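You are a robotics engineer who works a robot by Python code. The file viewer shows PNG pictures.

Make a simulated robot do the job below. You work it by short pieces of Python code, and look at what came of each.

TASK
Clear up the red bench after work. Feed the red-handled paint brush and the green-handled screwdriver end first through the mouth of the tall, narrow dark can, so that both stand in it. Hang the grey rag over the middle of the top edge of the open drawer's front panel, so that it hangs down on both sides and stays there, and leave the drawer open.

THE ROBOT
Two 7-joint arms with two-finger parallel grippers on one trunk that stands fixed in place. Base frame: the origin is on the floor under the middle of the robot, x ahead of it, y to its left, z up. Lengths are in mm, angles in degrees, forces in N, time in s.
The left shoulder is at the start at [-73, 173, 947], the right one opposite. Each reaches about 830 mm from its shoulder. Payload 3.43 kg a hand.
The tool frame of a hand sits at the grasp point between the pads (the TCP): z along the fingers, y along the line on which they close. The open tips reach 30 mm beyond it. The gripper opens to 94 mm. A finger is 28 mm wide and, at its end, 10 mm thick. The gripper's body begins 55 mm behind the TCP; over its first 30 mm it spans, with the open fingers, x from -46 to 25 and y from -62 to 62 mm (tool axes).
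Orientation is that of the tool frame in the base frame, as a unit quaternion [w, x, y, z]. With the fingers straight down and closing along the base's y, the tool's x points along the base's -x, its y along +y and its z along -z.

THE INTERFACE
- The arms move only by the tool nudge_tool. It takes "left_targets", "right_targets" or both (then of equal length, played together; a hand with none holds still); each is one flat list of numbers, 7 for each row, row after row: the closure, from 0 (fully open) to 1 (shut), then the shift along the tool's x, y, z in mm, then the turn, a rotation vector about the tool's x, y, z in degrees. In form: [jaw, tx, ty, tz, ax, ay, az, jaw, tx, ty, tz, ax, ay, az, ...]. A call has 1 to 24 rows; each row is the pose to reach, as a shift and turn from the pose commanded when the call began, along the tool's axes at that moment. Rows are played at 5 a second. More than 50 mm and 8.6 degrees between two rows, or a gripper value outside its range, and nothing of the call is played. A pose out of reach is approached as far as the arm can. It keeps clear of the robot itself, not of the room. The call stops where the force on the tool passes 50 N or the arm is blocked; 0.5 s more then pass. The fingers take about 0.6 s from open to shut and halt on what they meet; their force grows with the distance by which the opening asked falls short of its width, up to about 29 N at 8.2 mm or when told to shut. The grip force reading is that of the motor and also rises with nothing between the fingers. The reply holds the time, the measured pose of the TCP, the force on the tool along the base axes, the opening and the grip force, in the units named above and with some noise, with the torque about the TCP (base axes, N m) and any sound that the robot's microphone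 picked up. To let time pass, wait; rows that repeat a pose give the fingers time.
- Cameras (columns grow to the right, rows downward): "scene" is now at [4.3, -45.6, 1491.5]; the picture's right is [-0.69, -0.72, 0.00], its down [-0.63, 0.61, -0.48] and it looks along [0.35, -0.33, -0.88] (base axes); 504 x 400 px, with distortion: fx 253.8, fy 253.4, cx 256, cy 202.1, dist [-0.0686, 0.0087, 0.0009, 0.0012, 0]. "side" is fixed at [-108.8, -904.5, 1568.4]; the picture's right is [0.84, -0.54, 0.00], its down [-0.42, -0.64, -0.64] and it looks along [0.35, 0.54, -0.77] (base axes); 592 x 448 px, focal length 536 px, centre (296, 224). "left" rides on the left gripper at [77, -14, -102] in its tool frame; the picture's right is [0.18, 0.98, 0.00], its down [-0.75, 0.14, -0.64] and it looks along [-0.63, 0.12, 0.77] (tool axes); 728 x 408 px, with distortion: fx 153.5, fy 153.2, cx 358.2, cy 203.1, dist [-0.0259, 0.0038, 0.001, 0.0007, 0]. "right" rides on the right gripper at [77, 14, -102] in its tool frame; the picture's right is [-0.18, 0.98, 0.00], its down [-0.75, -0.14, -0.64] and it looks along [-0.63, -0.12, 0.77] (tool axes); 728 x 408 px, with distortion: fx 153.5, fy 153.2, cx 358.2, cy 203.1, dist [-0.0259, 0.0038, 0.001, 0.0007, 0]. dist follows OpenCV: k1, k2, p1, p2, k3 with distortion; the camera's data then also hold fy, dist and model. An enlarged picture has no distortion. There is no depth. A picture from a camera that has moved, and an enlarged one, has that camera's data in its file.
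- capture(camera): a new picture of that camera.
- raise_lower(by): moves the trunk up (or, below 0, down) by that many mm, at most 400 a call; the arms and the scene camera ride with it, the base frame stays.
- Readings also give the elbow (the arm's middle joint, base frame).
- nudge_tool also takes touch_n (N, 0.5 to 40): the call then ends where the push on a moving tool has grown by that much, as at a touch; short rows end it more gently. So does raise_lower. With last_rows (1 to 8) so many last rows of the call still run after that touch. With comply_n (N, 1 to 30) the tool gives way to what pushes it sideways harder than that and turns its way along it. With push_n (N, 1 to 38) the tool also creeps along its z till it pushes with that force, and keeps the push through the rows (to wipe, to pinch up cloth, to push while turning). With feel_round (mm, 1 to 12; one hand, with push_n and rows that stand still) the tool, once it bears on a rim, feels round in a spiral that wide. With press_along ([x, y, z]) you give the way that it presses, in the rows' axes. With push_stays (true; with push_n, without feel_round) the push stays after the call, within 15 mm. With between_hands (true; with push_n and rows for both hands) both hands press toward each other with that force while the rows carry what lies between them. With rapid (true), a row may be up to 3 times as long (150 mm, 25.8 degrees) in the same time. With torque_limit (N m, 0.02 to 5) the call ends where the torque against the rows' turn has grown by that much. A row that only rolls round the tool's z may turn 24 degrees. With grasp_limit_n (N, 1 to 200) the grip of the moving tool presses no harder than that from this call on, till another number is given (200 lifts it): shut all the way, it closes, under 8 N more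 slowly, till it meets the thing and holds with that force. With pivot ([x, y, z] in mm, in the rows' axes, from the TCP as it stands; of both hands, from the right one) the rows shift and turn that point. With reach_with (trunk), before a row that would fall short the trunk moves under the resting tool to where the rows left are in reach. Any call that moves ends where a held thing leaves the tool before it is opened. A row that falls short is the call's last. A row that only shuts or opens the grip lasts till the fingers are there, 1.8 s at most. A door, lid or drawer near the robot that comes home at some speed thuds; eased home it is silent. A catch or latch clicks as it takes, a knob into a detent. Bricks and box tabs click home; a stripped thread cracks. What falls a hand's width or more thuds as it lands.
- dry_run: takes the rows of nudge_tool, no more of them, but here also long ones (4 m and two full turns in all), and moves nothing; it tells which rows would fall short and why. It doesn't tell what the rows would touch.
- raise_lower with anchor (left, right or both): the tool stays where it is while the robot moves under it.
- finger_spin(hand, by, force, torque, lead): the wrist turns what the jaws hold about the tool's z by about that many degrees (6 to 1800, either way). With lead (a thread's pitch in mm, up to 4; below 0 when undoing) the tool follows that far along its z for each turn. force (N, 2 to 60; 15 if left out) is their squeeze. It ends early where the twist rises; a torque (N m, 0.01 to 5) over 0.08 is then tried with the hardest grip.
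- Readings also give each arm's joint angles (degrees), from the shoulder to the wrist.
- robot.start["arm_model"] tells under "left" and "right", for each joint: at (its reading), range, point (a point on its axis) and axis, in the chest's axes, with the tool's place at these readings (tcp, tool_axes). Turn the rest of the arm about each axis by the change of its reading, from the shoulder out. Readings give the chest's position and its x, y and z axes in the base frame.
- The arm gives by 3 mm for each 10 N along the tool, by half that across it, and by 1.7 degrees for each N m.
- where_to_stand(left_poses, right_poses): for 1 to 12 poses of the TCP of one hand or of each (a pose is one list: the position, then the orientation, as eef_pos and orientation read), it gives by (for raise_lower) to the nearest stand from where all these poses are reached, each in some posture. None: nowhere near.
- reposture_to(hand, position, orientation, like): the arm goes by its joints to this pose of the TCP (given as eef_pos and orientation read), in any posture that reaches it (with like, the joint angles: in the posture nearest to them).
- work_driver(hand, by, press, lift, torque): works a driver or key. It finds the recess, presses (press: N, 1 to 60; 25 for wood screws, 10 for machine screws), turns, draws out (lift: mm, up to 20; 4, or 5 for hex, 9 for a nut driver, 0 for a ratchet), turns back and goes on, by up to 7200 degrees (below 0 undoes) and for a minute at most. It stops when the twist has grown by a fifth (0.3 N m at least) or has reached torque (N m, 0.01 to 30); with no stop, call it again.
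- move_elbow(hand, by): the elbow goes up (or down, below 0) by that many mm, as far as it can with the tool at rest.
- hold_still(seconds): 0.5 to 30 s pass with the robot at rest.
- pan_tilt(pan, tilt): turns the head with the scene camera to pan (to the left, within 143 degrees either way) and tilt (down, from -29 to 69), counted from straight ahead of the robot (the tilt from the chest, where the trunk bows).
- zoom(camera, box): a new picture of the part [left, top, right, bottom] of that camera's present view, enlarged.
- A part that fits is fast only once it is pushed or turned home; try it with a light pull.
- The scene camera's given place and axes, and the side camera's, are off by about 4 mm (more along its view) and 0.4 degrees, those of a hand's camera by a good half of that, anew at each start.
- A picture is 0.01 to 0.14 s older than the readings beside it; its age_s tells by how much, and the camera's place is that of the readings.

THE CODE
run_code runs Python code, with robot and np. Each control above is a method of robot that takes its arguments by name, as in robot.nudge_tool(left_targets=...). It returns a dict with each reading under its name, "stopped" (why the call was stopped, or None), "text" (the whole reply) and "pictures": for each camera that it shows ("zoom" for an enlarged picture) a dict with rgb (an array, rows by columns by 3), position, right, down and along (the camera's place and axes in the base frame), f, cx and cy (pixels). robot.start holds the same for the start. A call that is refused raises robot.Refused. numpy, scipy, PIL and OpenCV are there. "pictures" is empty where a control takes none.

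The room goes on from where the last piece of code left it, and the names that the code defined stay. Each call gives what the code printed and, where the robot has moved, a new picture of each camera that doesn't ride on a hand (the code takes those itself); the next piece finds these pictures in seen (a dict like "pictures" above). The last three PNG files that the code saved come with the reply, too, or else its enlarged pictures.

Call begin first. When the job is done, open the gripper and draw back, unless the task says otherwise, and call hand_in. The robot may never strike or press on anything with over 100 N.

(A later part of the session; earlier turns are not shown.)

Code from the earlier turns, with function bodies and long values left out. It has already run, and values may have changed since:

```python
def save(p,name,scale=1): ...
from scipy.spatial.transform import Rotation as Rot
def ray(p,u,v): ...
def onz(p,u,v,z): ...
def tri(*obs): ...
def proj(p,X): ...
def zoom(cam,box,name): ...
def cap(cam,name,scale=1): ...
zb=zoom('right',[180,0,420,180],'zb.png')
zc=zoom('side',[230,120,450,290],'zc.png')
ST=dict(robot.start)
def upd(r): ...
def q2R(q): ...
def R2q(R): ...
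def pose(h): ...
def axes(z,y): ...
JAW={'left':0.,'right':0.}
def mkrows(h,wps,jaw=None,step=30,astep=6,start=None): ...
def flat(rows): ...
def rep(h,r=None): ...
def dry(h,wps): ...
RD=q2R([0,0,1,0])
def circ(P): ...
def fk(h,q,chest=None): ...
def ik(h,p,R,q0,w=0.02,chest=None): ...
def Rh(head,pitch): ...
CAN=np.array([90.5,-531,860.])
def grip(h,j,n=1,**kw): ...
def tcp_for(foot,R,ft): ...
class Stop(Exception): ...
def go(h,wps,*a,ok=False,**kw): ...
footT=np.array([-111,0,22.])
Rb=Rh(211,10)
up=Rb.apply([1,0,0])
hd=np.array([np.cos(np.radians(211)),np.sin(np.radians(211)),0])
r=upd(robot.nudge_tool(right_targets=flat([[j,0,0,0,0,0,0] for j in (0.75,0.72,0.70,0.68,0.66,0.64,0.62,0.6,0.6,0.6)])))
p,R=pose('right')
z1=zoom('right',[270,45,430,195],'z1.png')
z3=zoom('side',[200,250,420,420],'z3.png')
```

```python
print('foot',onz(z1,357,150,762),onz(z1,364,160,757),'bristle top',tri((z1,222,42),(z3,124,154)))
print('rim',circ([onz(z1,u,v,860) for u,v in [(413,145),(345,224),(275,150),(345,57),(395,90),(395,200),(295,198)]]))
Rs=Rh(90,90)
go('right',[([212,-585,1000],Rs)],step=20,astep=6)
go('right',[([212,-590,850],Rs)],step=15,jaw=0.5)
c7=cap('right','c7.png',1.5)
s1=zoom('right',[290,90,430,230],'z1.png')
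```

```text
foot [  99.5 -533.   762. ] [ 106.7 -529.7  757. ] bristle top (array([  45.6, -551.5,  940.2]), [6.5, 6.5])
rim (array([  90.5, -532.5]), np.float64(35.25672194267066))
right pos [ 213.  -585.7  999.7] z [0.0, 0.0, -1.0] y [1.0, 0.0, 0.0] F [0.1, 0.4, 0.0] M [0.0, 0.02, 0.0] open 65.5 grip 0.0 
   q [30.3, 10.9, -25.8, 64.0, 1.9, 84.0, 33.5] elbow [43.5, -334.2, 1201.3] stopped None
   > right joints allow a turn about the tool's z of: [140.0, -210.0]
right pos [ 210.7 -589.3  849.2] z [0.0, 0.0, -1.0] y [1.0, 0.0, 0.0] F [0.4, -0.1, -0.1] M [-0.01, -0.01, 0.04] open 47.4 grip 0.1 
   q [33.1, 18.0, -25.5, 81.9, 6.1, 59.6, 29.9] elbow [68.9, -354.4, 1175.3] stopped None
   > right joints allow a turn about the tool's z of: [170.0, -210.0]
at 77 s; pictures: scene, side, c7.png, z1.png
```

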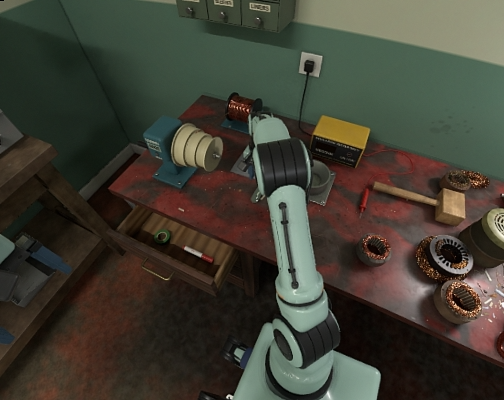

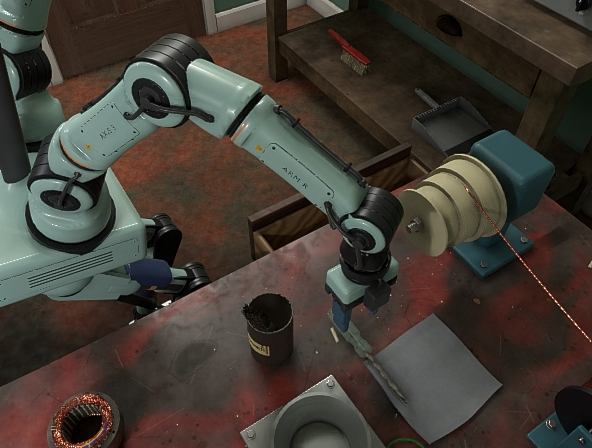

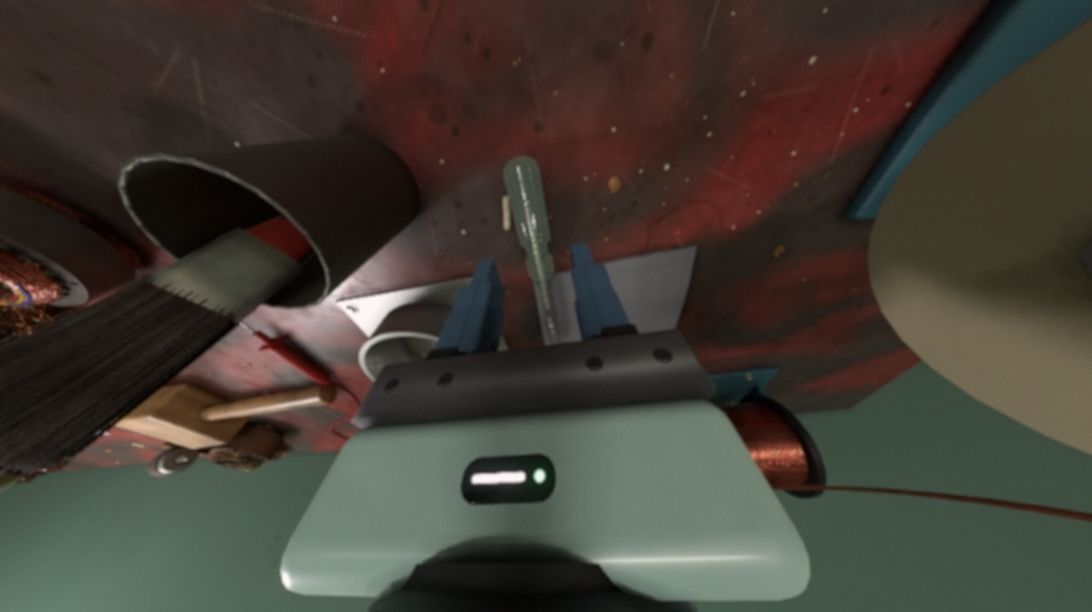

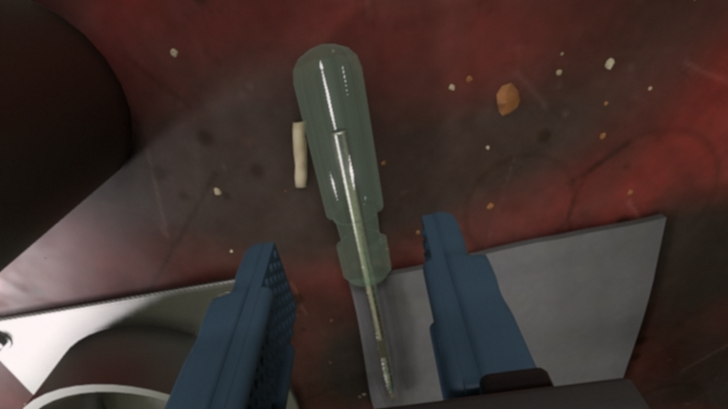

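```python
for nm,uv in dict(butt=(325,43),l1=(294,80),r1=(362,68),l2=(326,214),r2=(383,206),l3=(336,243),r3=(387,236),l4=(345,276),r4=(391,270),tip=(392,398)).items(): print(nm,onz(s1,*uv,762))
print('chip',onz(s1,298,122,752),onz(s1,301,188,752),onz(s1,293,150,752),onz(s1,306,150,752))
print('rag',onz(s1,667,215,754),onz(s1,350,287,754))
print('shank start',tri((s1,338,131),(z1,353,307)))
```

```text
butt [ 208.7 -532.3  762. ]
l1 [ 194.4 -541.7  762. ]
r1 [ 220.5 -542.5  762. ]
l2 [ 194.  -596.9  762. ]
r2 [ 220.3 -597.8  762. ]
l3 [ 195.3 -612.3  762. ]
r3 [ 220. -613.  762.]
l4 [ 195.8 -631.4  762. ]
r4 [ 219.3 -632.1  762. ]
tip [ 207.  -727.5  762. ]
chip [ 190.2 -558.7  752. ] [ 183.9 -586.6  752. ] [ 184.9 -569.4  752. ] [ 190.5 -570.5  752. ]
rag [ 353.6 -630.5  754. ] [ 195.9 -643.7  754. ]
shank start (array([ 208.1, -560.9,  772.1]), [0.9, 0.9])
at 77 s; pictures: none, as the robot has not moved
```

```python
go('right',[([207.5,-602,805],Rs)],step=10,quiet=True)
go('right',[([207.5,-602.5,782],Rs)],step=2.5,touch_n=3)
s2=zoom('right',[290,90,430,230],'s2.png')
```

```text
right pos [ 208.  -602.5  782.4] z [-0.0, 0.0, -1.0] y [1.0, -0.01, -0.0] F [-0.1, 0.5, -0.2] M [0.04, 0.01, 0.0] open 47.4 grip 0.0 
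   q [39.2, 25.3, -21.5, 81.9, 8.8, 52.2, 27.6] elbow [86.3, -377.3, 1142.2] stopped None
   > right joints allow a turn about the tool's z of: [170.0, -220.0]
at 81 s; pictures: scene, side, s2.png
```

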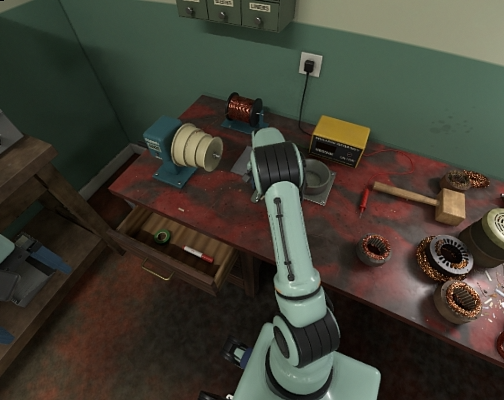

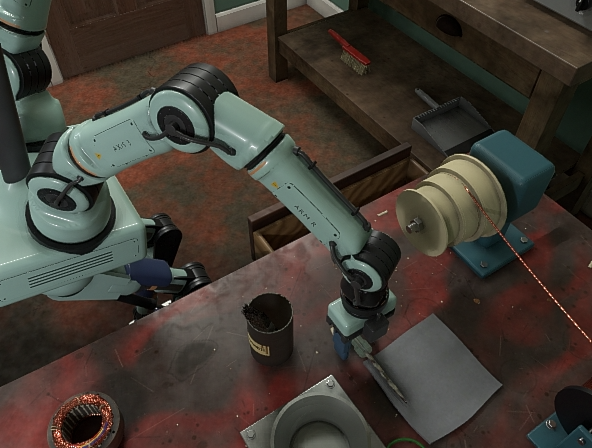

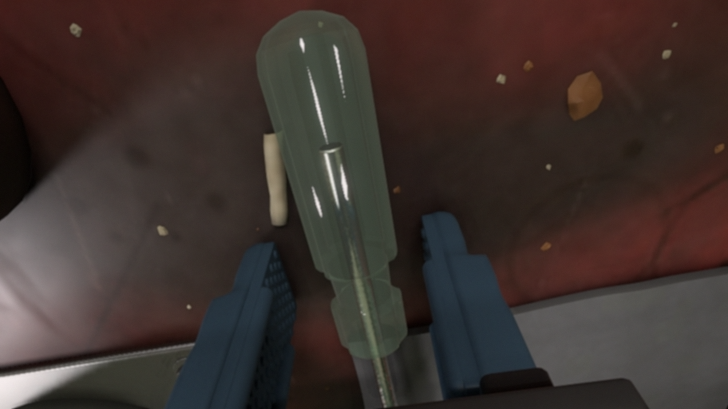

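```python
grip('right',0.66,2)
grip('right',1.0,3)
PS,RS=pose('right')
g0=zoom('right',[290,80,430,240],'g0.png')
r=upd(robot.nudge_tool(right_targets=flat([[1,0,0,-3*i,0,0,0] for i in range(1,6)])));rep('right',r)
r=upd(robot.hold_still(seconds=3));rep('right',r)
g1=zoom('right',[290,80,430,240],'g1.png')
z3=zoom('side',[290,280,450,420],'z3.png')
```

```text
right pos [ 208.  -602.5  782.2] z [-0.0, 0.0, -1.0] y [1.0, -0.01, -0.0] F [1.0, -0.1, 0.0] M [-0.01, -0.01, 0.01] open 32.4 grip 0.1 
   q [39.2, 25.3, -21.5, 81.9, 8.8, 52.2, 27.6] elbow [86.3, -377.3, 1142.2] stopped None
   > right joints allow a turn about the tool's z of: [170.0, -220.0]
right pos [ 207.9 -602.5  782.4] z [-0.0, 0.0, -1.0] y [1.0, -0.01, -0.0] F [-1.2, -0.1, 0.2] M [0.02, -0.02, -0.01] open 25.5 grip 28.7 
   q [39.2, 25.3, -21.5, 81.9, 8.7, 52.3, 27.6] elbow [86.3, -377.3, 1142.2] stopped None
   > right joints allow a turn about the tool's z of: [170.0, -220.0]
right pos [ 208.5 -603.5  795.9] z [0.0, 0.0, -1.0] y [1.0, -0.01, 0.0] F [0.4, -0.3, -0.4] M [0.01, 0.03, -0.01] open 25.5 grip 29.4 
   q [38.7, 24.0, -21.8, 81.3, 8.2, 54.1, 28.0] elbow [80.8, -374.5, 1145.1] stopped None
   > right joints allow a turn about the tool's z of: [170.0, -220.0]
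right pos [ 208.5 -603.5  796. ] z [-0.0, 0.0, -1.0] y [1.0, -0.01, -0.0] F [0.5, -0.6, -0.4] M [-0.01, 0.0, 0.02] open 25.5 grip 29.0 
   q [38.7, 24.0, -21.8, 81.3, 8.2, 54.1, 28.0] elbow [80.8, -374.5, 1145.1] stopped None
at 87 s; pictures: scene, side, g0.png, g1.png, z3.png
```

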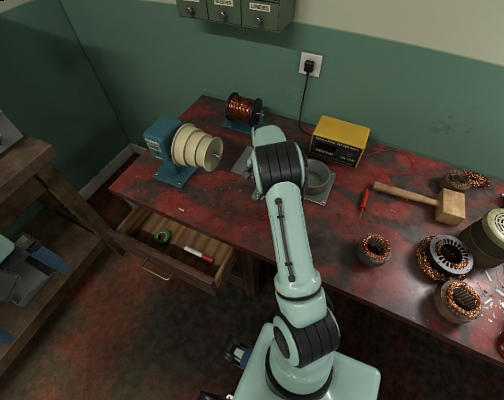

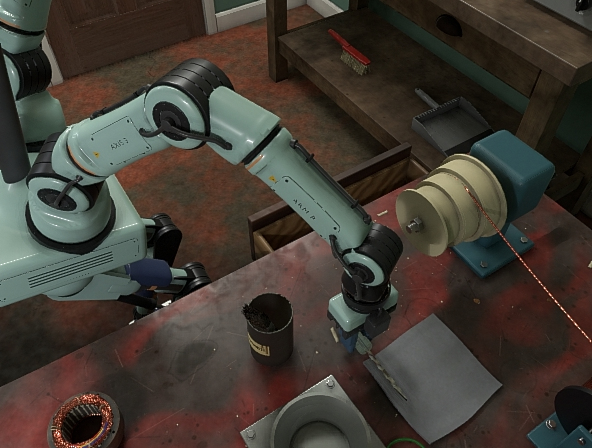

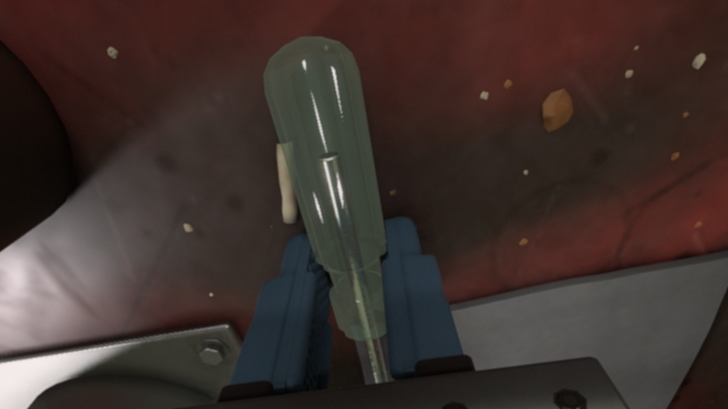

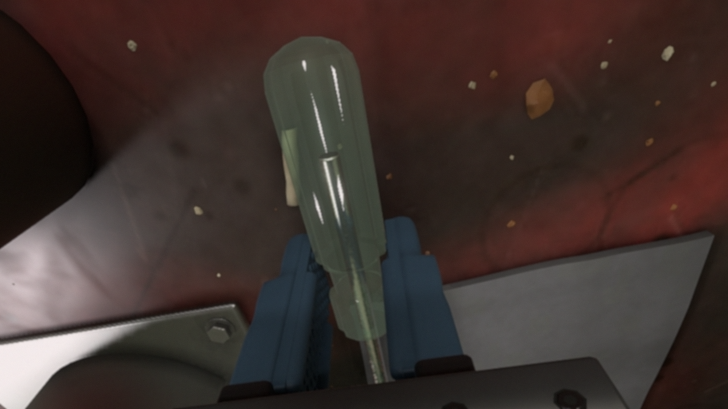

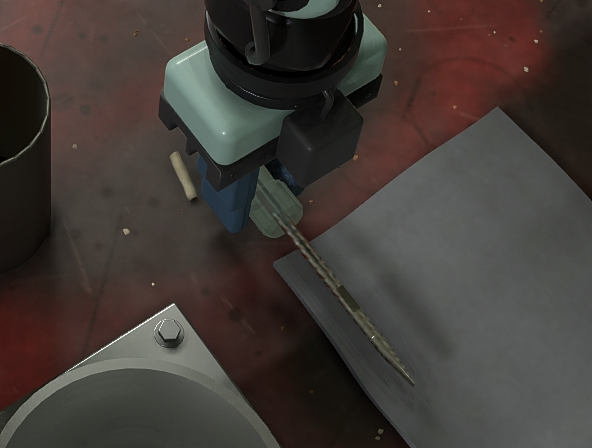

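```python
tipT=np.array([-125,0,21.])
A0=np.array([80.5,-508.5,753]);A1=np.array([97,-522,860.]);ax=(A1-A0)/np.linalg.norm(A1-A0)
zz_=np.array([np.cos(np.radians(228)),np.sin(np.radians(228)),0]);zz_-=ax*(zz_@ax);zz_/=np.linalg.norm(zz_)
Rd=Rot.from_matrix(np.c_[ax,np.cross(zz_,ax),zz_]);print(np.round(Rd.as_matrix(),2))
Pa=tcp_for(A1+ax*25,Rd,tipT);Pe=tcp_for(A0,Rd,tipT);print(Pa,Pe)
for P in (Pa,Pe):
    q,e=ik('right',P,Rd,[22,15,-11,107,-70,102,-32]);print(q,e,fk('right',q)[2][[3,5]])
go('right',[([205,-595,900],Rs),([165,-545,1015],Rs)],step=11)
go('right',[([160,-530,1020],Rh(205,90))],step=10,astep=5)
g1=zoom('right',[290,80,430,240],'g1.png')
dry('right',[([150,-505,1020],Rh(215,45)),(Pa,Rd),(Pe,Rd)])
```

```text
[[ 0.1 -0.7 -0.7]
 [-0.1  0.7 -0.7]
 [ 1.   0.2  0. ]]
[ 133.7 -524.9 1006.9] [ 113.4 -508.3  875.4]
[ 16.3  10.   -8.6 113.1 -87.1 108.3 -48.6] 0.0030879291075647194 [[  60.1 -308.7 1208.8]
 [ 270.7 -372.3 1005.1]]
[ 19.4  26.9 -10.3 118.6 -81.7 101.  -26.1] 0.0027694341014992004 [[ 129.9 -327.4 1146.6]
 [ 250.4 -355.7  873.5]]
right pos [ 164.6 -544.3 1016.3] z [0.0, 0.0, -1.0] y [1.0, 0.0, 0.0] F [-0.3, -1.0, -0.5] M [-0.02, 0.0, -0.01] open 25.5 grip 29.0 
   q [29.7, -2.9, -21.3, 80.6, -5.4, 80.1, 36.8] elbow [-13.0, -303.1, 1236.5] stopped None
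   > right joints allow a turn about the tool's z of: [130.0, -210.0]
right pos [ 158.5 -530.3 1019.1] z [0.0, 0.0, -1.0] y [-0.42, 0.91, -0.0] F [0.0, -1.1, -1.2] M [-0.02, 0.0, -0.03] open 25.5 grip 29.1 
   q [22.7, -6.2, -25.3, 84.2, -7.9, 79.6, -75.3] elbow [-27.9, -294.7, 1244.4] stopped None
   > right joints allow a turn about the tool's z of: [250.0, -100.0]
5 rows: every row is in reach
at 97 s; pictures: scene, side, g1.png
```

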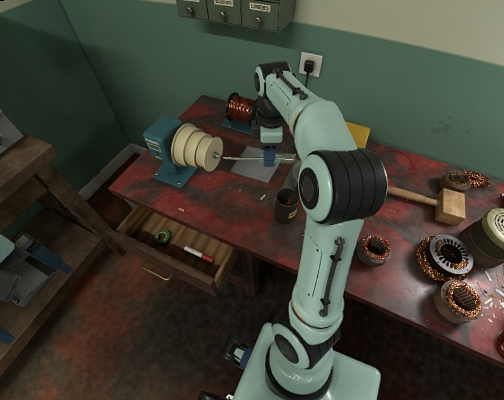

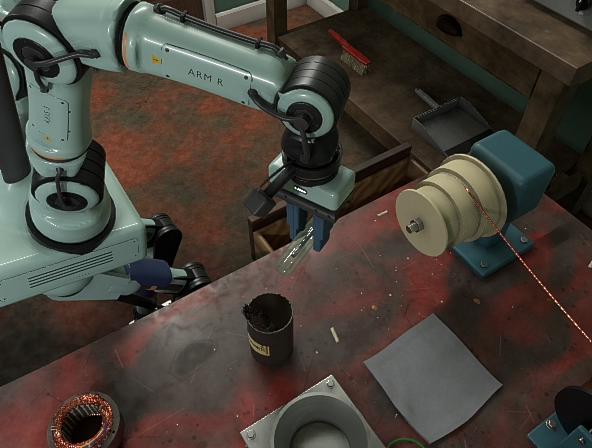

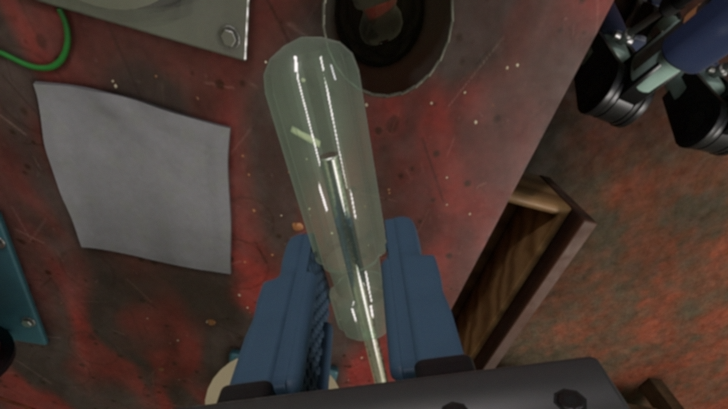

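```python
go('right',[([150,-515,1020],Rh(215,45))],step=8,astep=3)
go('right',[(Pa,Rd)],step=8,astep=2.5)
z3=zoom('side',[200,200,380,370],'z3.png')
g1=zoom('right',[290,80,430,240],'g1.png')
p,R=pose('right');print(proj(z3,p+R.apply(tipT)),proj(z3,A1),proj(z3,CAN))
```

```text
right pos [ 150.9 -515.2 1020.6] z [-0.58, -0.41, -0.71] y [-0.57, 0.82, -0.0] F [-0.1, -0.1, -1.4] M [0.03, 0.02, 0.01] open 25.5 grip 29.2 
   q [15.6, -0.2, -10.6, 92.4, -52.2, 94.9, -54.7] elbow [11.6, -297.8, 1232.4] stopped None
   > right joints allow a turn about the tool's z of: [220.0, -110.0]
right pos [ 132.7 -524.8 1007.6] z [-0.66, -0.75, 0.01] y [-0.73, 0.65, 0.19] F [-0.1, 0.3, -1.3] M [0.02, -0.02, 0.01] open 25.5 grip 29.2 
   q [13.4, 10.1, -11.6, 113.4, -86.6, 107.8, -48.3] elbow [62.3, -309.4, 1209.9] stopped None
   > right joints allow a turn about the tool's z of: [220.0, -120.0]
[255.7 255.6] [250.1 277.5] [248.6 294.1]
at 106 s; pictures: scene, side, z3.png, g1.png
```

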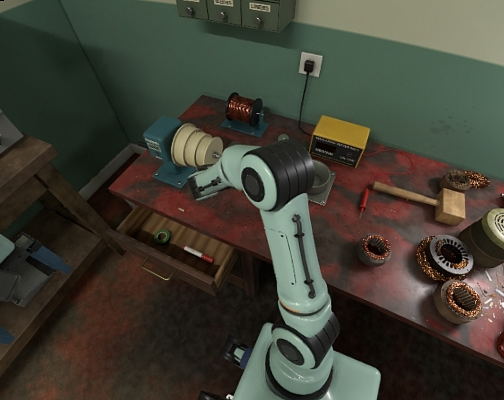

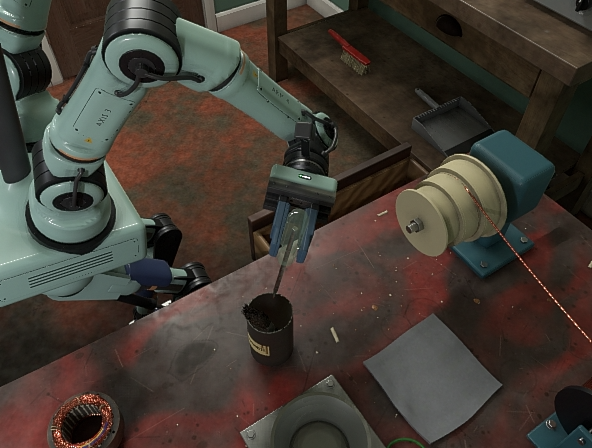

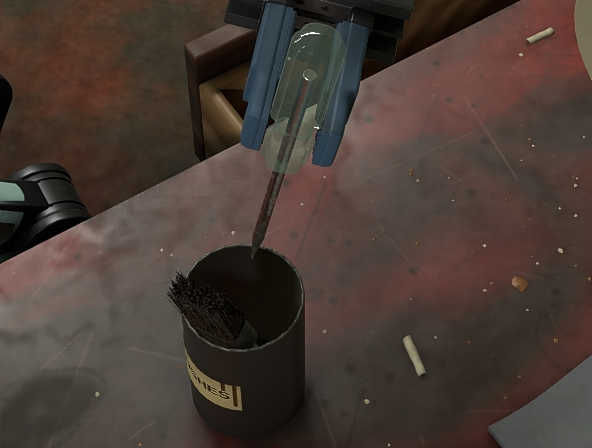

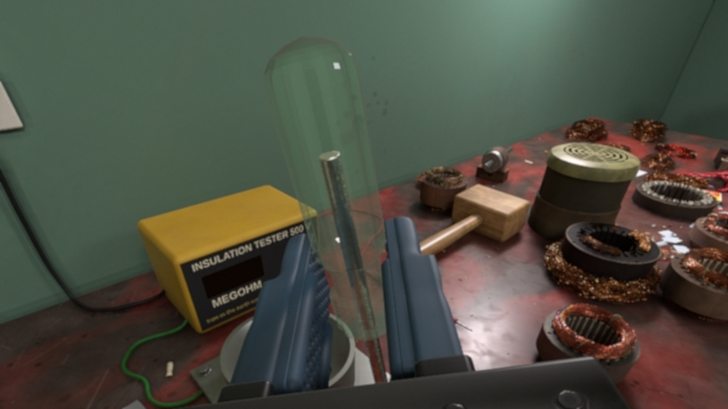

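```python
go('right',[(tcp_for(A1-ax*55,Rd,tipT),Rd)],step=4,touch_n=2.5)
z3=zoom('side',[200,220,360,370],'z3a.png')
if not ST['stopped']:
    go('right',[(tcp_for(A0+ax*8,Rd,tipT),Rd)],step=3,touch_n=2.5)
    z3=zoom('side',[200,220,360,370],'z3.png')
p,R=pose('right');print('tip',p+R.apply(tipT))
```

```text
right pos [ 121.  -514.6  927.6] z [-0.67, -0.74, 0.01] y [-0.73, 0.66, 0.19] F [0.4, -0.7, -1.1] M [0.0, 0.02, -0.03] open 25.5 grip 29.2 
   q [15.6, 19.5, -12.5, 117.8, -82.9, 103.2, -34.4] elbow [102.4, -315.2, 1179.4] stopped None
   > right joints allow a turn about the tool's z of: [200.0, -130.0]
right pos [ 116.2 -508.9  883. ] z [-0.67, -0.74, 0.01] y [-0.73, 0.66, 0.2] F [-0.8, 0.8, 0.0] M [0.04, -0.02, 0.0] open 25.5 grip 29.0 
   q [17.0, 26.3, -12.9, 117.9, -81.2, 100.7, -27.8] elbow [128.5, -321.9, 1149.7] stopped None
   > right joints allow a turn about the tool's z of: [200.0, -140.0]
tip [  82.5 -508.9  760.8]
at 114 s; pictures: scene, side, z3a.png, z3.png
```

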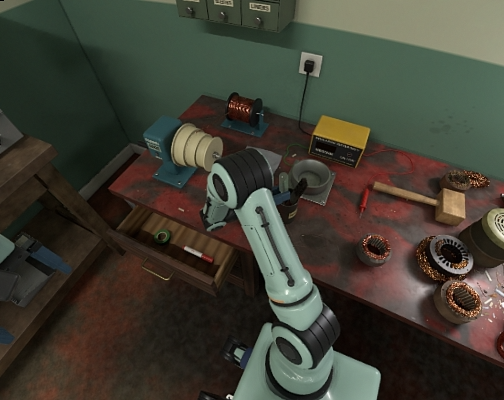

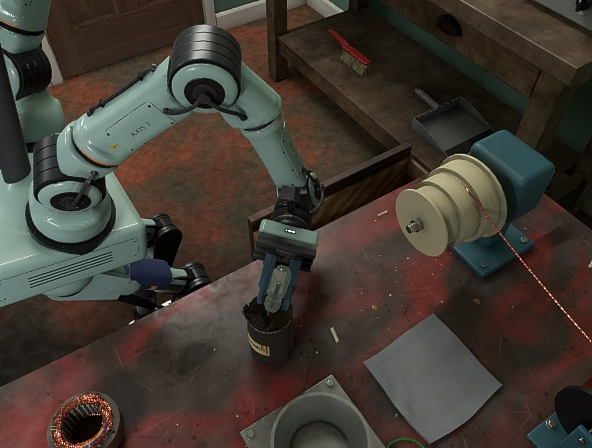

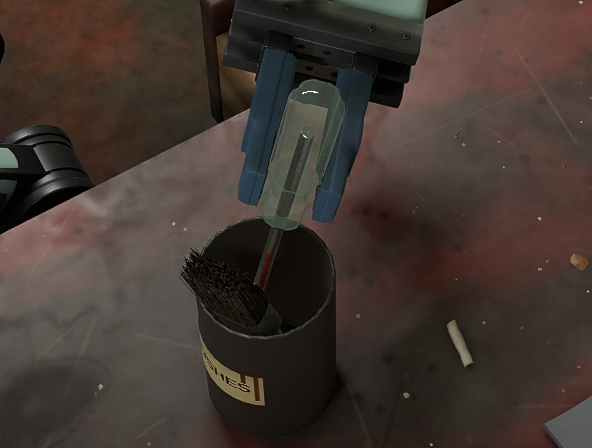

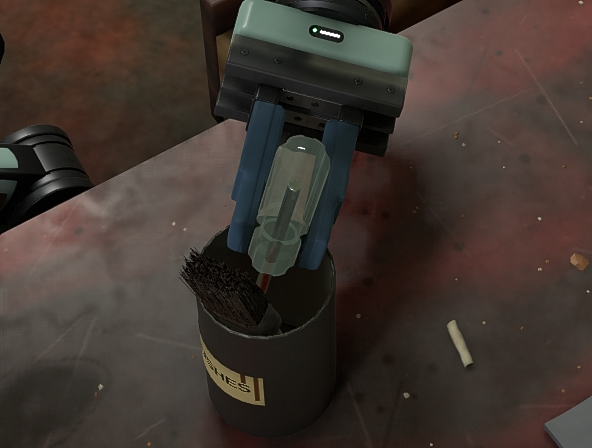

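```python
r=upd(robot.nudge_tool(right_targets=flat([[j,0,0,0,0,0,0] for j in (0.78,0.75,0.73,0.71,0.69,0.67,0.65,0.63,0.61,0.6,0.6)])));JAW['right']=0.6;rep('right',r)
z3=zoom('side',[200,220,360,370],'z3a.png')
p,R=pose('right')
side=np.array([0.73,-0.66,0]);
go('right',[(p+side*8+[0,0,5],Rd)],step=1.5,jaw=0.45)
z3=zoom('side',[200,220,360,370],'z3.png')
```

```text
right pos [ 116.  -508.7  883.7] z [-0.67, -0.74, 0.01] y [-0.72, 0.66, 0.2] F [-0.2, 0.8, -0.3] M [0.01, -0.01, -0.01] open 37.0 grip 0.0 
   q [17.0, 26.2, -12.9, 118.2, -81.2, 100.6, -27.7] elbow [128.9, -322.8, 1151.4] stopped None
   > right joints allow a turn about the tool's z of: [200.0, -140.0]
right pos [ 120.7 -513.2  889. ] z [-0.67, -0.74, 0.01] y [-0.72, 0.66, 0.2] F [-0.1, -0.4, 0.0] M [0.03, 0.02, 0.02] open 52.2 grip 0.1 
   q [17.0, 25.8, -13.0, 116.6, -81.6, 100.8, -29.7] elbow [127.4, -321.1, 1153.7] stopped None
   > right joints allow a turn about the tool's z of: [200.0, -140.0]
at 118 s; pictures: scene, side, z3a.png, z3.png
```

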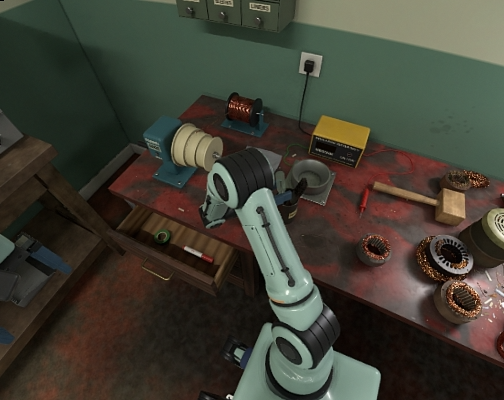

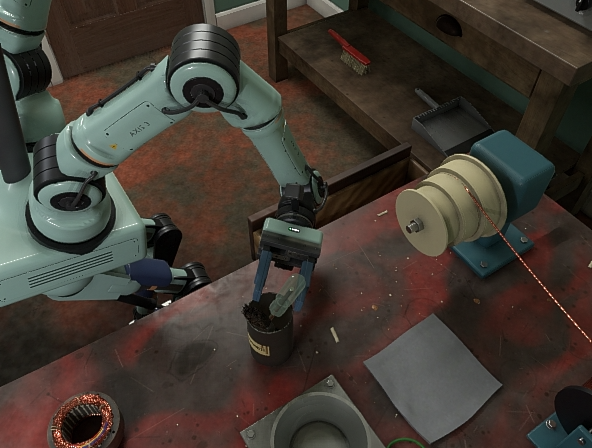

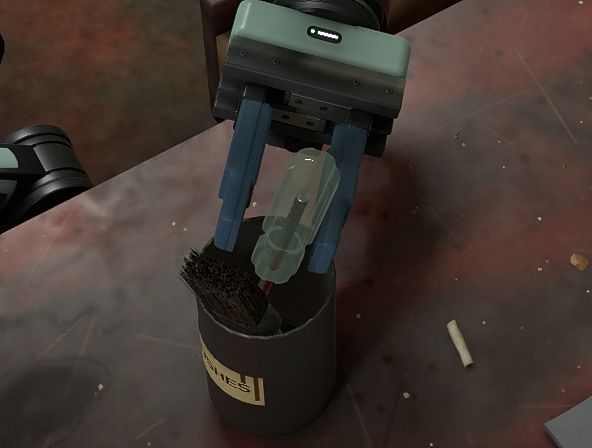

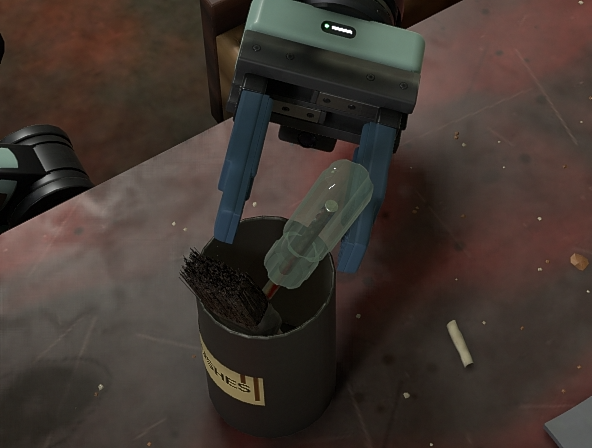

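```python
p,R=pose('right')
go('right',[(p+side*10+[0,0,3],Rd)],step=1.2,jaw=0.38)
z3=zoom('side',[200,220,360,370],'z3a.png')
g1=zoom('right',[270,60,450,240],'g1.png')
```

```text
right pos [ 128.7 -521.6  890.9] z [-0.67, -0.75, 0.01] y [-0.73, 0.66, 0.19] F [0.5, 0.4, -0.3] M [0.05, 0.02, 0.01] open 58.1 grip 0.1 
   q [17.0, 25.8, -13.2, 115.0, -82.4, 100.5, -30.8] elbow [127.4, -321.1, 1153.7] stopped None
   > right joints allow a turn about the tool's z of: [200.0, -140.0]
at 121 s; pictures: scene, side, z3a.png, g1.png
```

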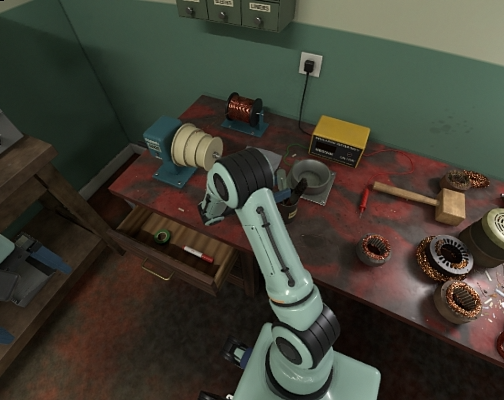

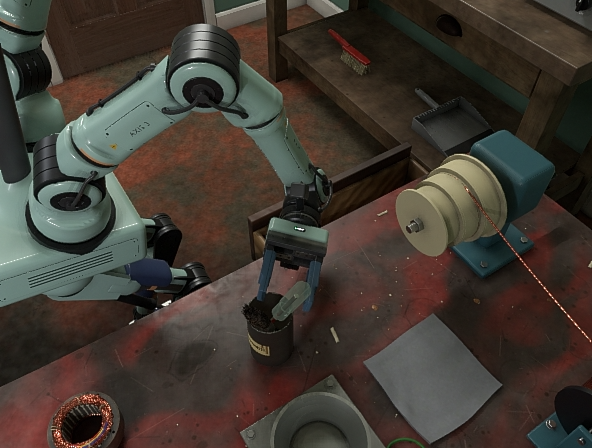

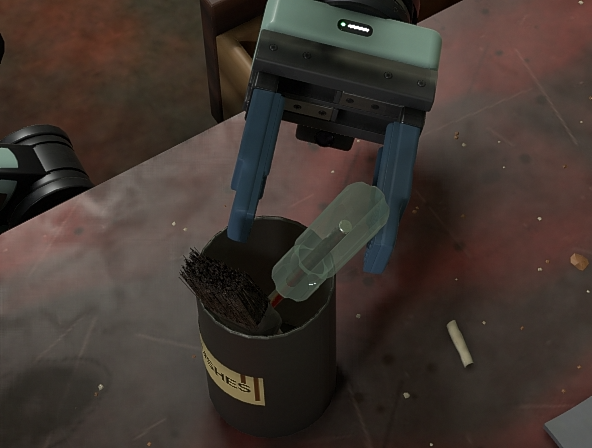

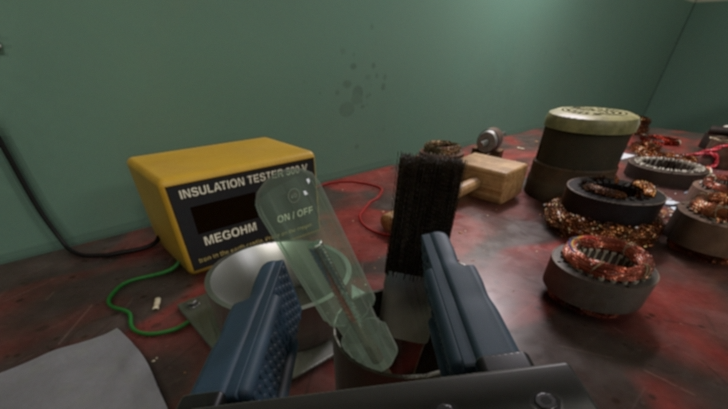

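```python
p,R=pose('right')
go('right',[(p-R.apply([0,0,45])+side*3+[0,0,5],Rd)],step=3)
z3=zoom('side',[200,220,360,370],'z3a.png')
go('right',[([170,-470,1020],Rd)],step=12)
go('right',[([190,-520,1040],RD)],step=12,astep=5,jaw=0.3)
c8=cap('right','c8.png',1.5)
z1=zoom('right',[230,20,430,200],'z1.png')
```

```text
right pos [ 160.2 -488.4  895.9] z [-0.66, -0.75, 0.01] y [-0.73, 0.65, 0.2] F [0.4, 0.6, -0.5] M [-0.01, -0.01, -0.03] open 58.1 grip 0.1 
   q [12.8, 27.8, -11.0, 111.9, -78.3, 105.5, -32.5] elbow [142.7, -309.8, 1151.9] stopped None
   > right joints allow a turn about the tool's z of: [200.0, -140.0]
right pos [ 171.5 -470.  1019.6] z [-0.67, -0.74, 0.01] y [-0.73, 0.66, 0.19] F [0.5, 0.1, 0.0] M [0.03, 0.01, 0.0] open 58.1 grip 0.1 
   q [1.7, 12.7, -13.7, 109.9, -80.4, 115.6, -48.7] elbow [77.6, -288.6, 1207.1] stopped None
   > right joints allow a turn about the tool's z of: [220.0, -120.0]
right pos [ 189.2 -521.6 1040.2] z [0.0, -0.0, -1.0] y [0.0, 1.0, -0.0] F [0.0, 0.0, 0.1] M [0.01, 0.01, 0.0] open 65.8 grip 0.1 
   q [18.5, -3.6, -24.7, 77.6, -8.9, 84.4, -45.9] elbow [-14.1, -300.2, 1238.8] stopped None
   > right joints allow a turn about the tool's z of: [220.0, -120.0]
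at 132 s; pictures: scene, side, z3a.png, c8.png, z1.png
```

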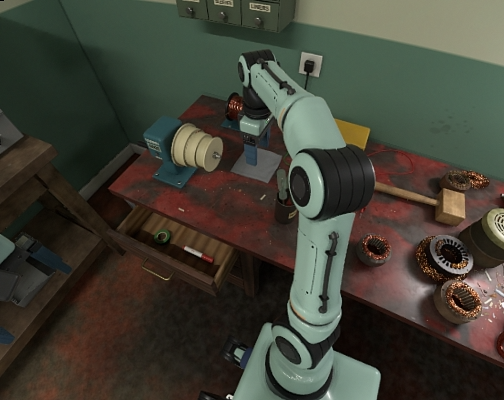

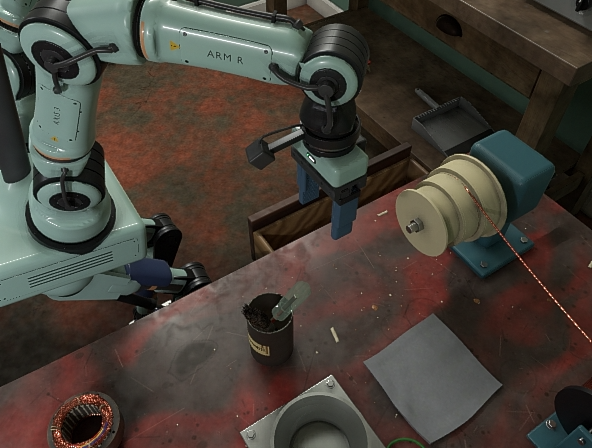

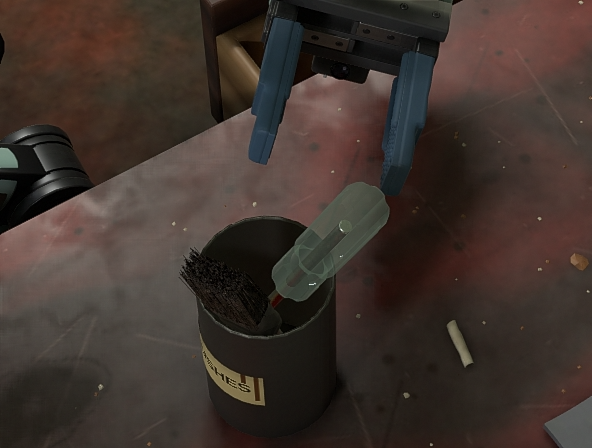

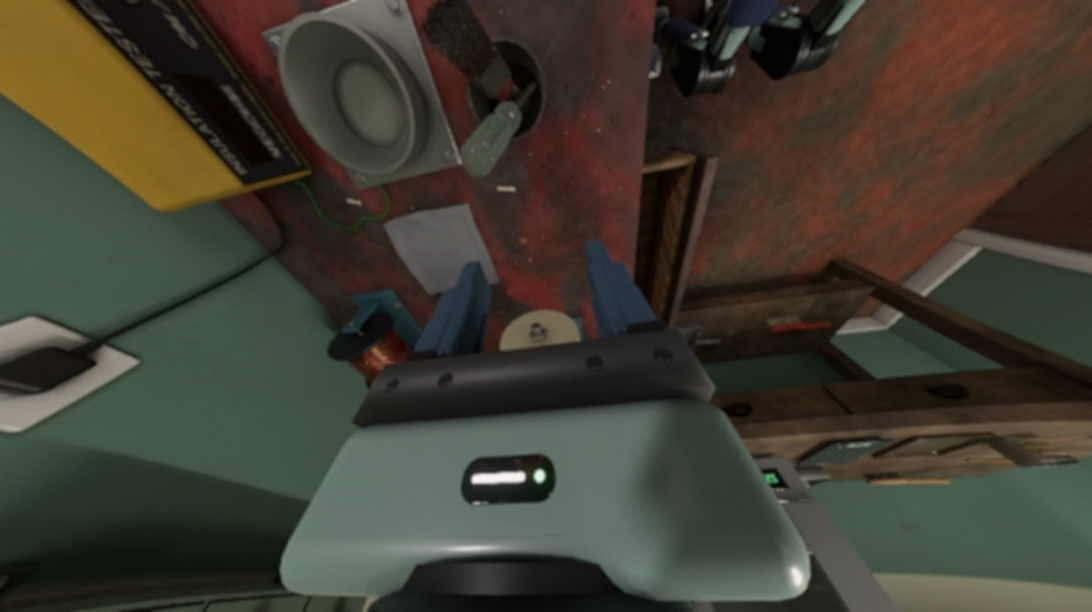

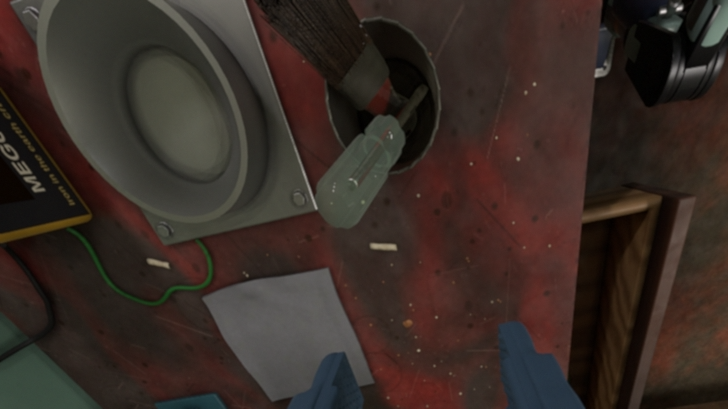

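```python
print('butt',tri((z1,338,207),(z3,370,198)))
go('right',[([262,-665,1040],RD),([270,-670,900],RD)],step=15)
c9=cap('right','c9.png',1.5)
r1=zoom('right',[250,70,450,230],'r1.png')
r2=zoom('side',[340,290,530,448],'r2.png')
```

```text
butt (array([ 130.9, -560. ,  933.4]), [1.0, 1.0])
right pos [ 239.7 -623.3 1040. ] z [0.0, -0.0, -1.0] y [0.0, 1.0, -0.0] F [0.4, 1.1, -0.4] M [0.0, 0.0, 0.0] open 65.8 grip 0.1 
   q [45.5, 34.5, -29.5, 11.7, 19.3, 112.7, -57.4] elbow [88.1, -407.0, 1093.3] stopped None
   > right hand out of reach, approached as far as the arm can: row 9 (row 9: joint 6 at its end (1 is at the shoulder); short by 16.0 mm and 0.0 degrees)
   > right joints allow a turn about the tool's z of: [230.0, -110.0]
at 134 s; pictures: scene, side, c9.png, r1.png, r2.png
```

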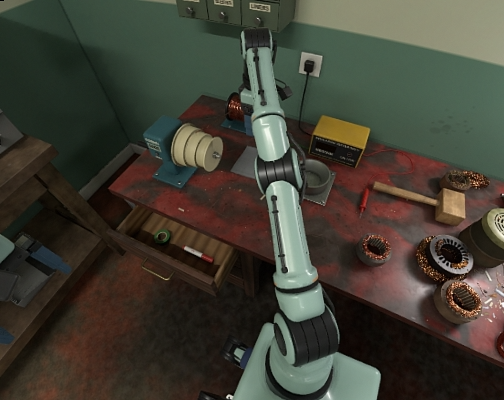

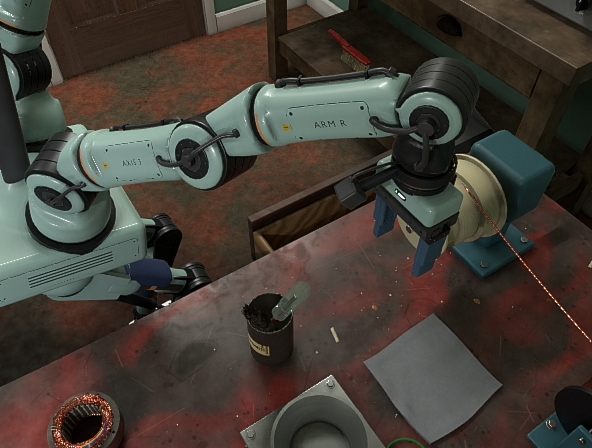

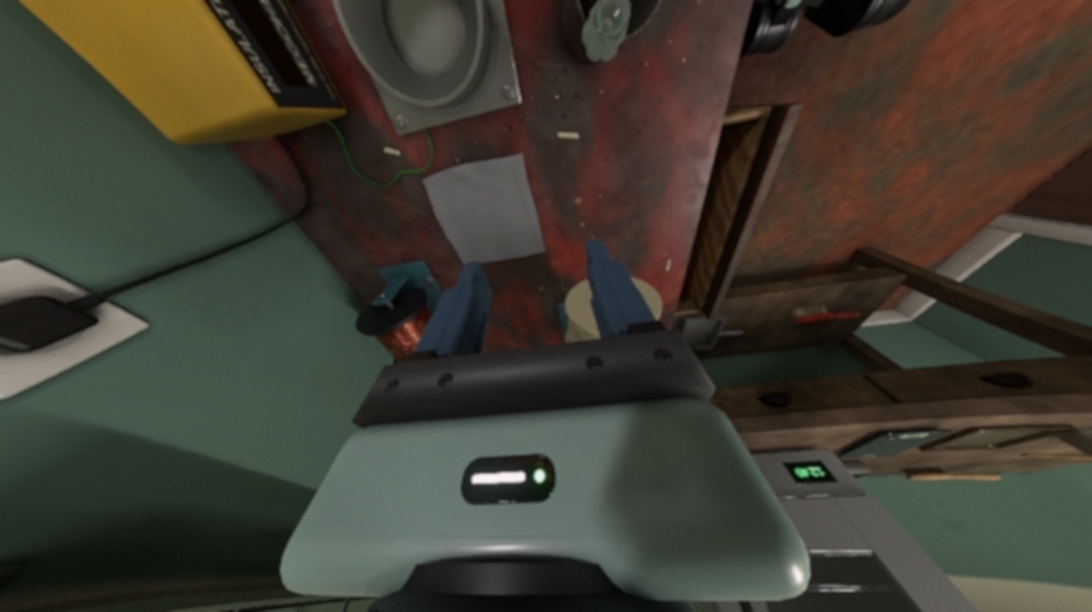

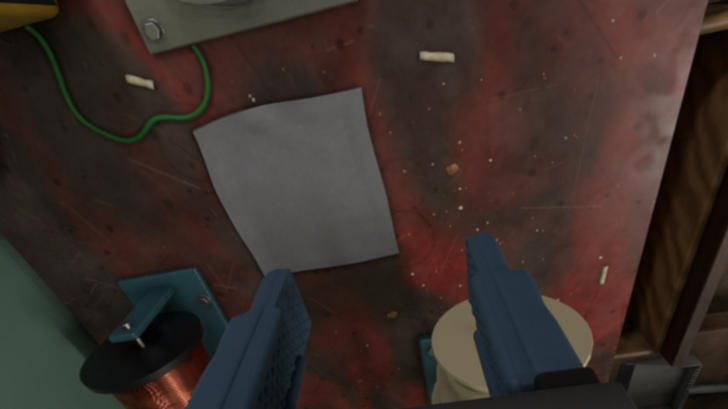

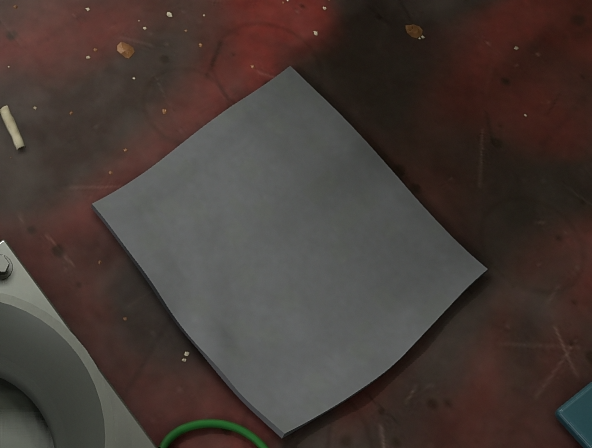

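```python
for uv in [(361,87),(398,253),(193,131),(265,276),(378,170)]: print(onz(r1,*uv,754))
print(tri((r1,361,87),(r2,92,205)),tri((r1,398,253),(r2,291,66)),tri((r1,193,131),(r2,283,434)))
def segd(a,b,X):
    t=np.clip((X-a)@(b-a)/((b-a)@(b-a)),0,1);return np.linalg.norm(a+t*(b-a)-X)
butt=np.array([131,-560,935.])
for dz in (0,60,110):
    ch=np.array(ST['chest position'])+[0,0,dz]
    for P in ([275,-655,783],[275,-655,950],[260,-600,980],[250,-450,980],[437,-290,850],[437,-180,700]):
        q,e=ik('right',np.array(P),RD,[35,25,-25,60,5,80,-50],chest=ch);pts=fk('right',q,ch)[2]
        print(dz,P,q,round(e,1),pts[3],round(segd(pts[3],pts[5],butt)))
d1=zoom('scene',[90,180,260,310],'d1.png')
d2=zoom('left',[200,20,380,200],'d2.png')
```

```text
[ 200.3 -638.4  754. ]
[ 358.5 -632.9  754. ]
[ 204.7 -796.4  754. ]
[ 359.  -789.9  754. ]
[ 268.6 -637.4  754. ]
(array([ 198.6, -637.3,  751. ]), [2.4, 2.4]) (array([ 354. , -632.2,  758.3]), [2.1, 2.1]) (array([ 202.2, -794.2,  755.8]), [2.5, 2.5])
0 [275, -655, 783] [ 42.9  42.1 -19.6  47.7  10.8  69.7 -58.7] 0.0 [ 118.  -409.6 1058.8] 113
0 [275, -655, 950] [ 46.7  42.6 -20.5  13.3  12.8 101.9 -55.8] 4.4 [ 106.  -420.8 1054.5] 167
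0 [260, -600, 980] [ 33.2  21.5 -23.2  50.1   4.8  87.9 -54.3] 0.0 [  83.4 -359.  1160.7] 253
0 [250, -450, 980] [ 21.2  -2.2  -8.6  90.2 -12.8  73.3 -29.9] 0.0 [  -1.9 -296.2 1237.3] 298
0 [437, -290, 850] [ -8.8  30.4 -21.6  75.3  -8.   62.9  -7.7] 0.0 [ 159.4 -247.3 1159.6] 374
0 [437, -180, 700] [-19.5  48.4 -29.4  83.    2.5  42.1  -2.5] 0.0 [ 211.3 -171.8 1102.1] 426
60 [275, -655, 783] [ 44.   47.4 -18.5  48.4  11.5  63.5 -59. ] 0.0 [ 123.8 -416.9 1089.6] 125
60 [275, -655, 950] [ 43.1  38.1 -20.6  34.9  10.5  86.3 -57.5] 0.0 [ 108.7 -406.  1139.6] 222
60 [260, -600, 980] [ 32.8  21.8 -23.   61.    4.7  76.7 -54.6] 0.0 [  85.3 -358.8 1219.4] 273
60 [250, -450, 980] [ 20.8   0.7 -11.5  97.7 -12.3  62.7 -30.2] 0.0 [  11.5 -302.4 1290.9] 298
60 [437, -290, 850] [ -8.   35.6 -24.2  78.4  -4.6  54.6  -9.9] 0.0 [ 178.4 -242.  1198.8] 393
60 [437, -180, 700] [-16.8  56.3 -29.7  80.3   7.2  37.1  -5.7] 0.0 [ 230.  -163.9 1121.2] 440
110 [275, -655, 783] [ 45.3  53.2 -17.5  46.2  12.   59.9 -59. ] 0.0 [ 127.2 -423.  1107.2] 132
110 [275, -655, 950] [ 42.4  38.8 -20.4  43.2  10.4  77.4 -58.2] 0.0 [ 112.4 -405.1 1186.2] 245
110 [260, -600, 980] [ 33.5  24.  -22.6  66.9   5.5  68.7 -55.3] 0.0 [  91.9 -363.5 1260.2] 281
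110 [250, -450, 980] [ 20.    4.5 -14.7 102.3 -11.4  54.1 -31. ] 0.0 [  29.6 -309.3 1331.6] 298
110 [437, -290, 850] [ -7.   40.9 -25.8  79.2  -1.   48.6 -12.2] 0.0 [ 196.  -237.1 1225.3] 405
110 [437, -180, 700] [-14.   63.2 -29.2  76.2  10.2  34.1  -7.5] 0.0 [ 242.1 -160.5 1131.9] 447
at 134 s; pictures: d1.png, d2.png
```

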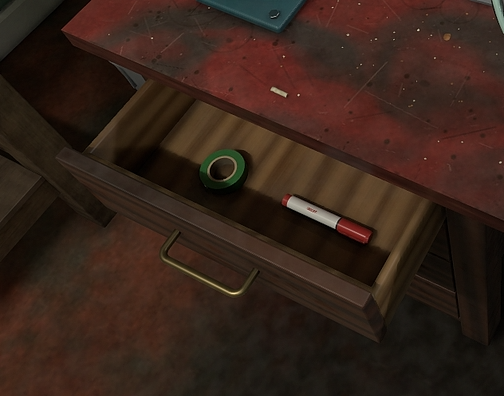

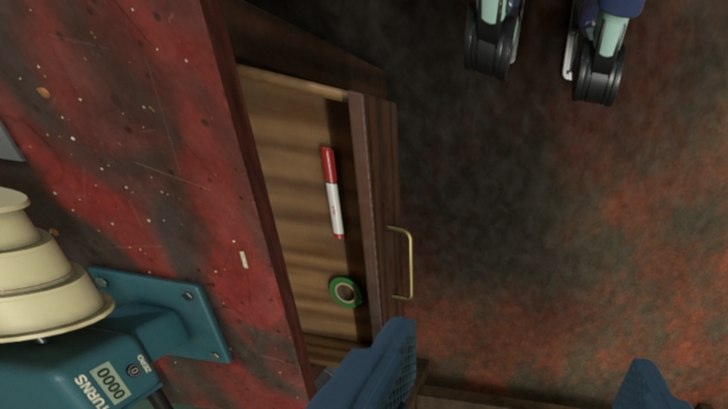

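```python
print('handle',tri((d1,238,294),(d2,409,232)),tri((d1,162,256),(d2,411,298)))
print('handle root',tri((d1,256,272),(d2,388,227)),tri((d1,177,234),(d2,393,297)))
print('panel top near outer',tri((d1,363,309),(d2,363,94),(zb,597,134)),'inner',tri((d1,372,293),(d2,348,91),(zb,580,137)))
print('panel bottom',tri((d1,379,342),(d2,396,103)))
print('far',tri((d1,55,158),(zc,474,58)),tri((d1,64,148),(zc,485,68)))
print('marker',tri((d1,369,237),(d2,326,148)),'tape',tri((d1,222,167),(d2,345,291)))
go('right',[([240,-610,1000],RD)],step=15,quiet=True)
r=upd(robot.raise_lower(by=60,anchor='right'));rep('right',r);rep('left');print(ST['chest position'],ST['chest axes'])
dry('right',[([265,-640,960],RD),([275,-655,850],RD),([275,-655,780],RD)])
```

```text
handle (array([ 375.1, -184.2,  648.3]), [0.1, 0.1]) (array([ 493. , -184.8,  639.5]), [0.5, 0.5])
handle root (array([ 372.6, -216.7,  648.9]), [1.9, 1.9]) (array([ 494.1, -216.2,  643.5]), [2.5, 2.5])
panel top near outer (array([ 216.3, -223.8,  698.3]), [2.3, 1.6, 1.2]) inner (array([ 216.2, -242.8,  697.9]), [2.1, 0.6, 1.6])
panel bottom (array([ 214.8, -219.5,  572.2]), [0.5, 0.5])
far (array([ 661. , -220. ,  698.6]), [1.2, 1.2]) (array([ 661.2, -235.6,  698.1]), [1.5, 1.5])
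marker (array([ 290.2, -327.8,  590.9]), [0.1, 0.1]) tape (array([ 515.6, -322.1,  613.6]), [1.2, 1.2])
right pos [ 238.8 -611.6  998.2] z [-0.0, 0.0, -1.0] y [0.0, 1.0, 0.0] F [0.7, -0.1, 0.7] M [0.01, 0.0, -0.03] open 65.8 grip 0.1 
   q [28.7, 20.4, -34.4, 64.0, 8.4, 77.5, -60.9] elbow [87.5, -352.8, 1232.7] stopped None
left pos [ 296.9   -7.6 1234.7] z [0.0, 0.0, -1.0] y [0.0, 1.0, 0.0] F [-0.3, -0.1, -0.3] M [0.01, 0.02, 0.01] open 93.9 grip 0.1 
   q [-49.2, 23.8, -0.1, 52.1, -20.8, 112.8, 41.0] elbow [95.2, 154.2, 1299.0] stopped None
[-86.4, 0.2, 1010.2] [[0.9902, 0.0, -0.14], [0.0, 1.0, 0.0], [0.14, 0.0, 0.9902]]
3 rows: every row is in reach
at 137 s; pictures: scene, side
```

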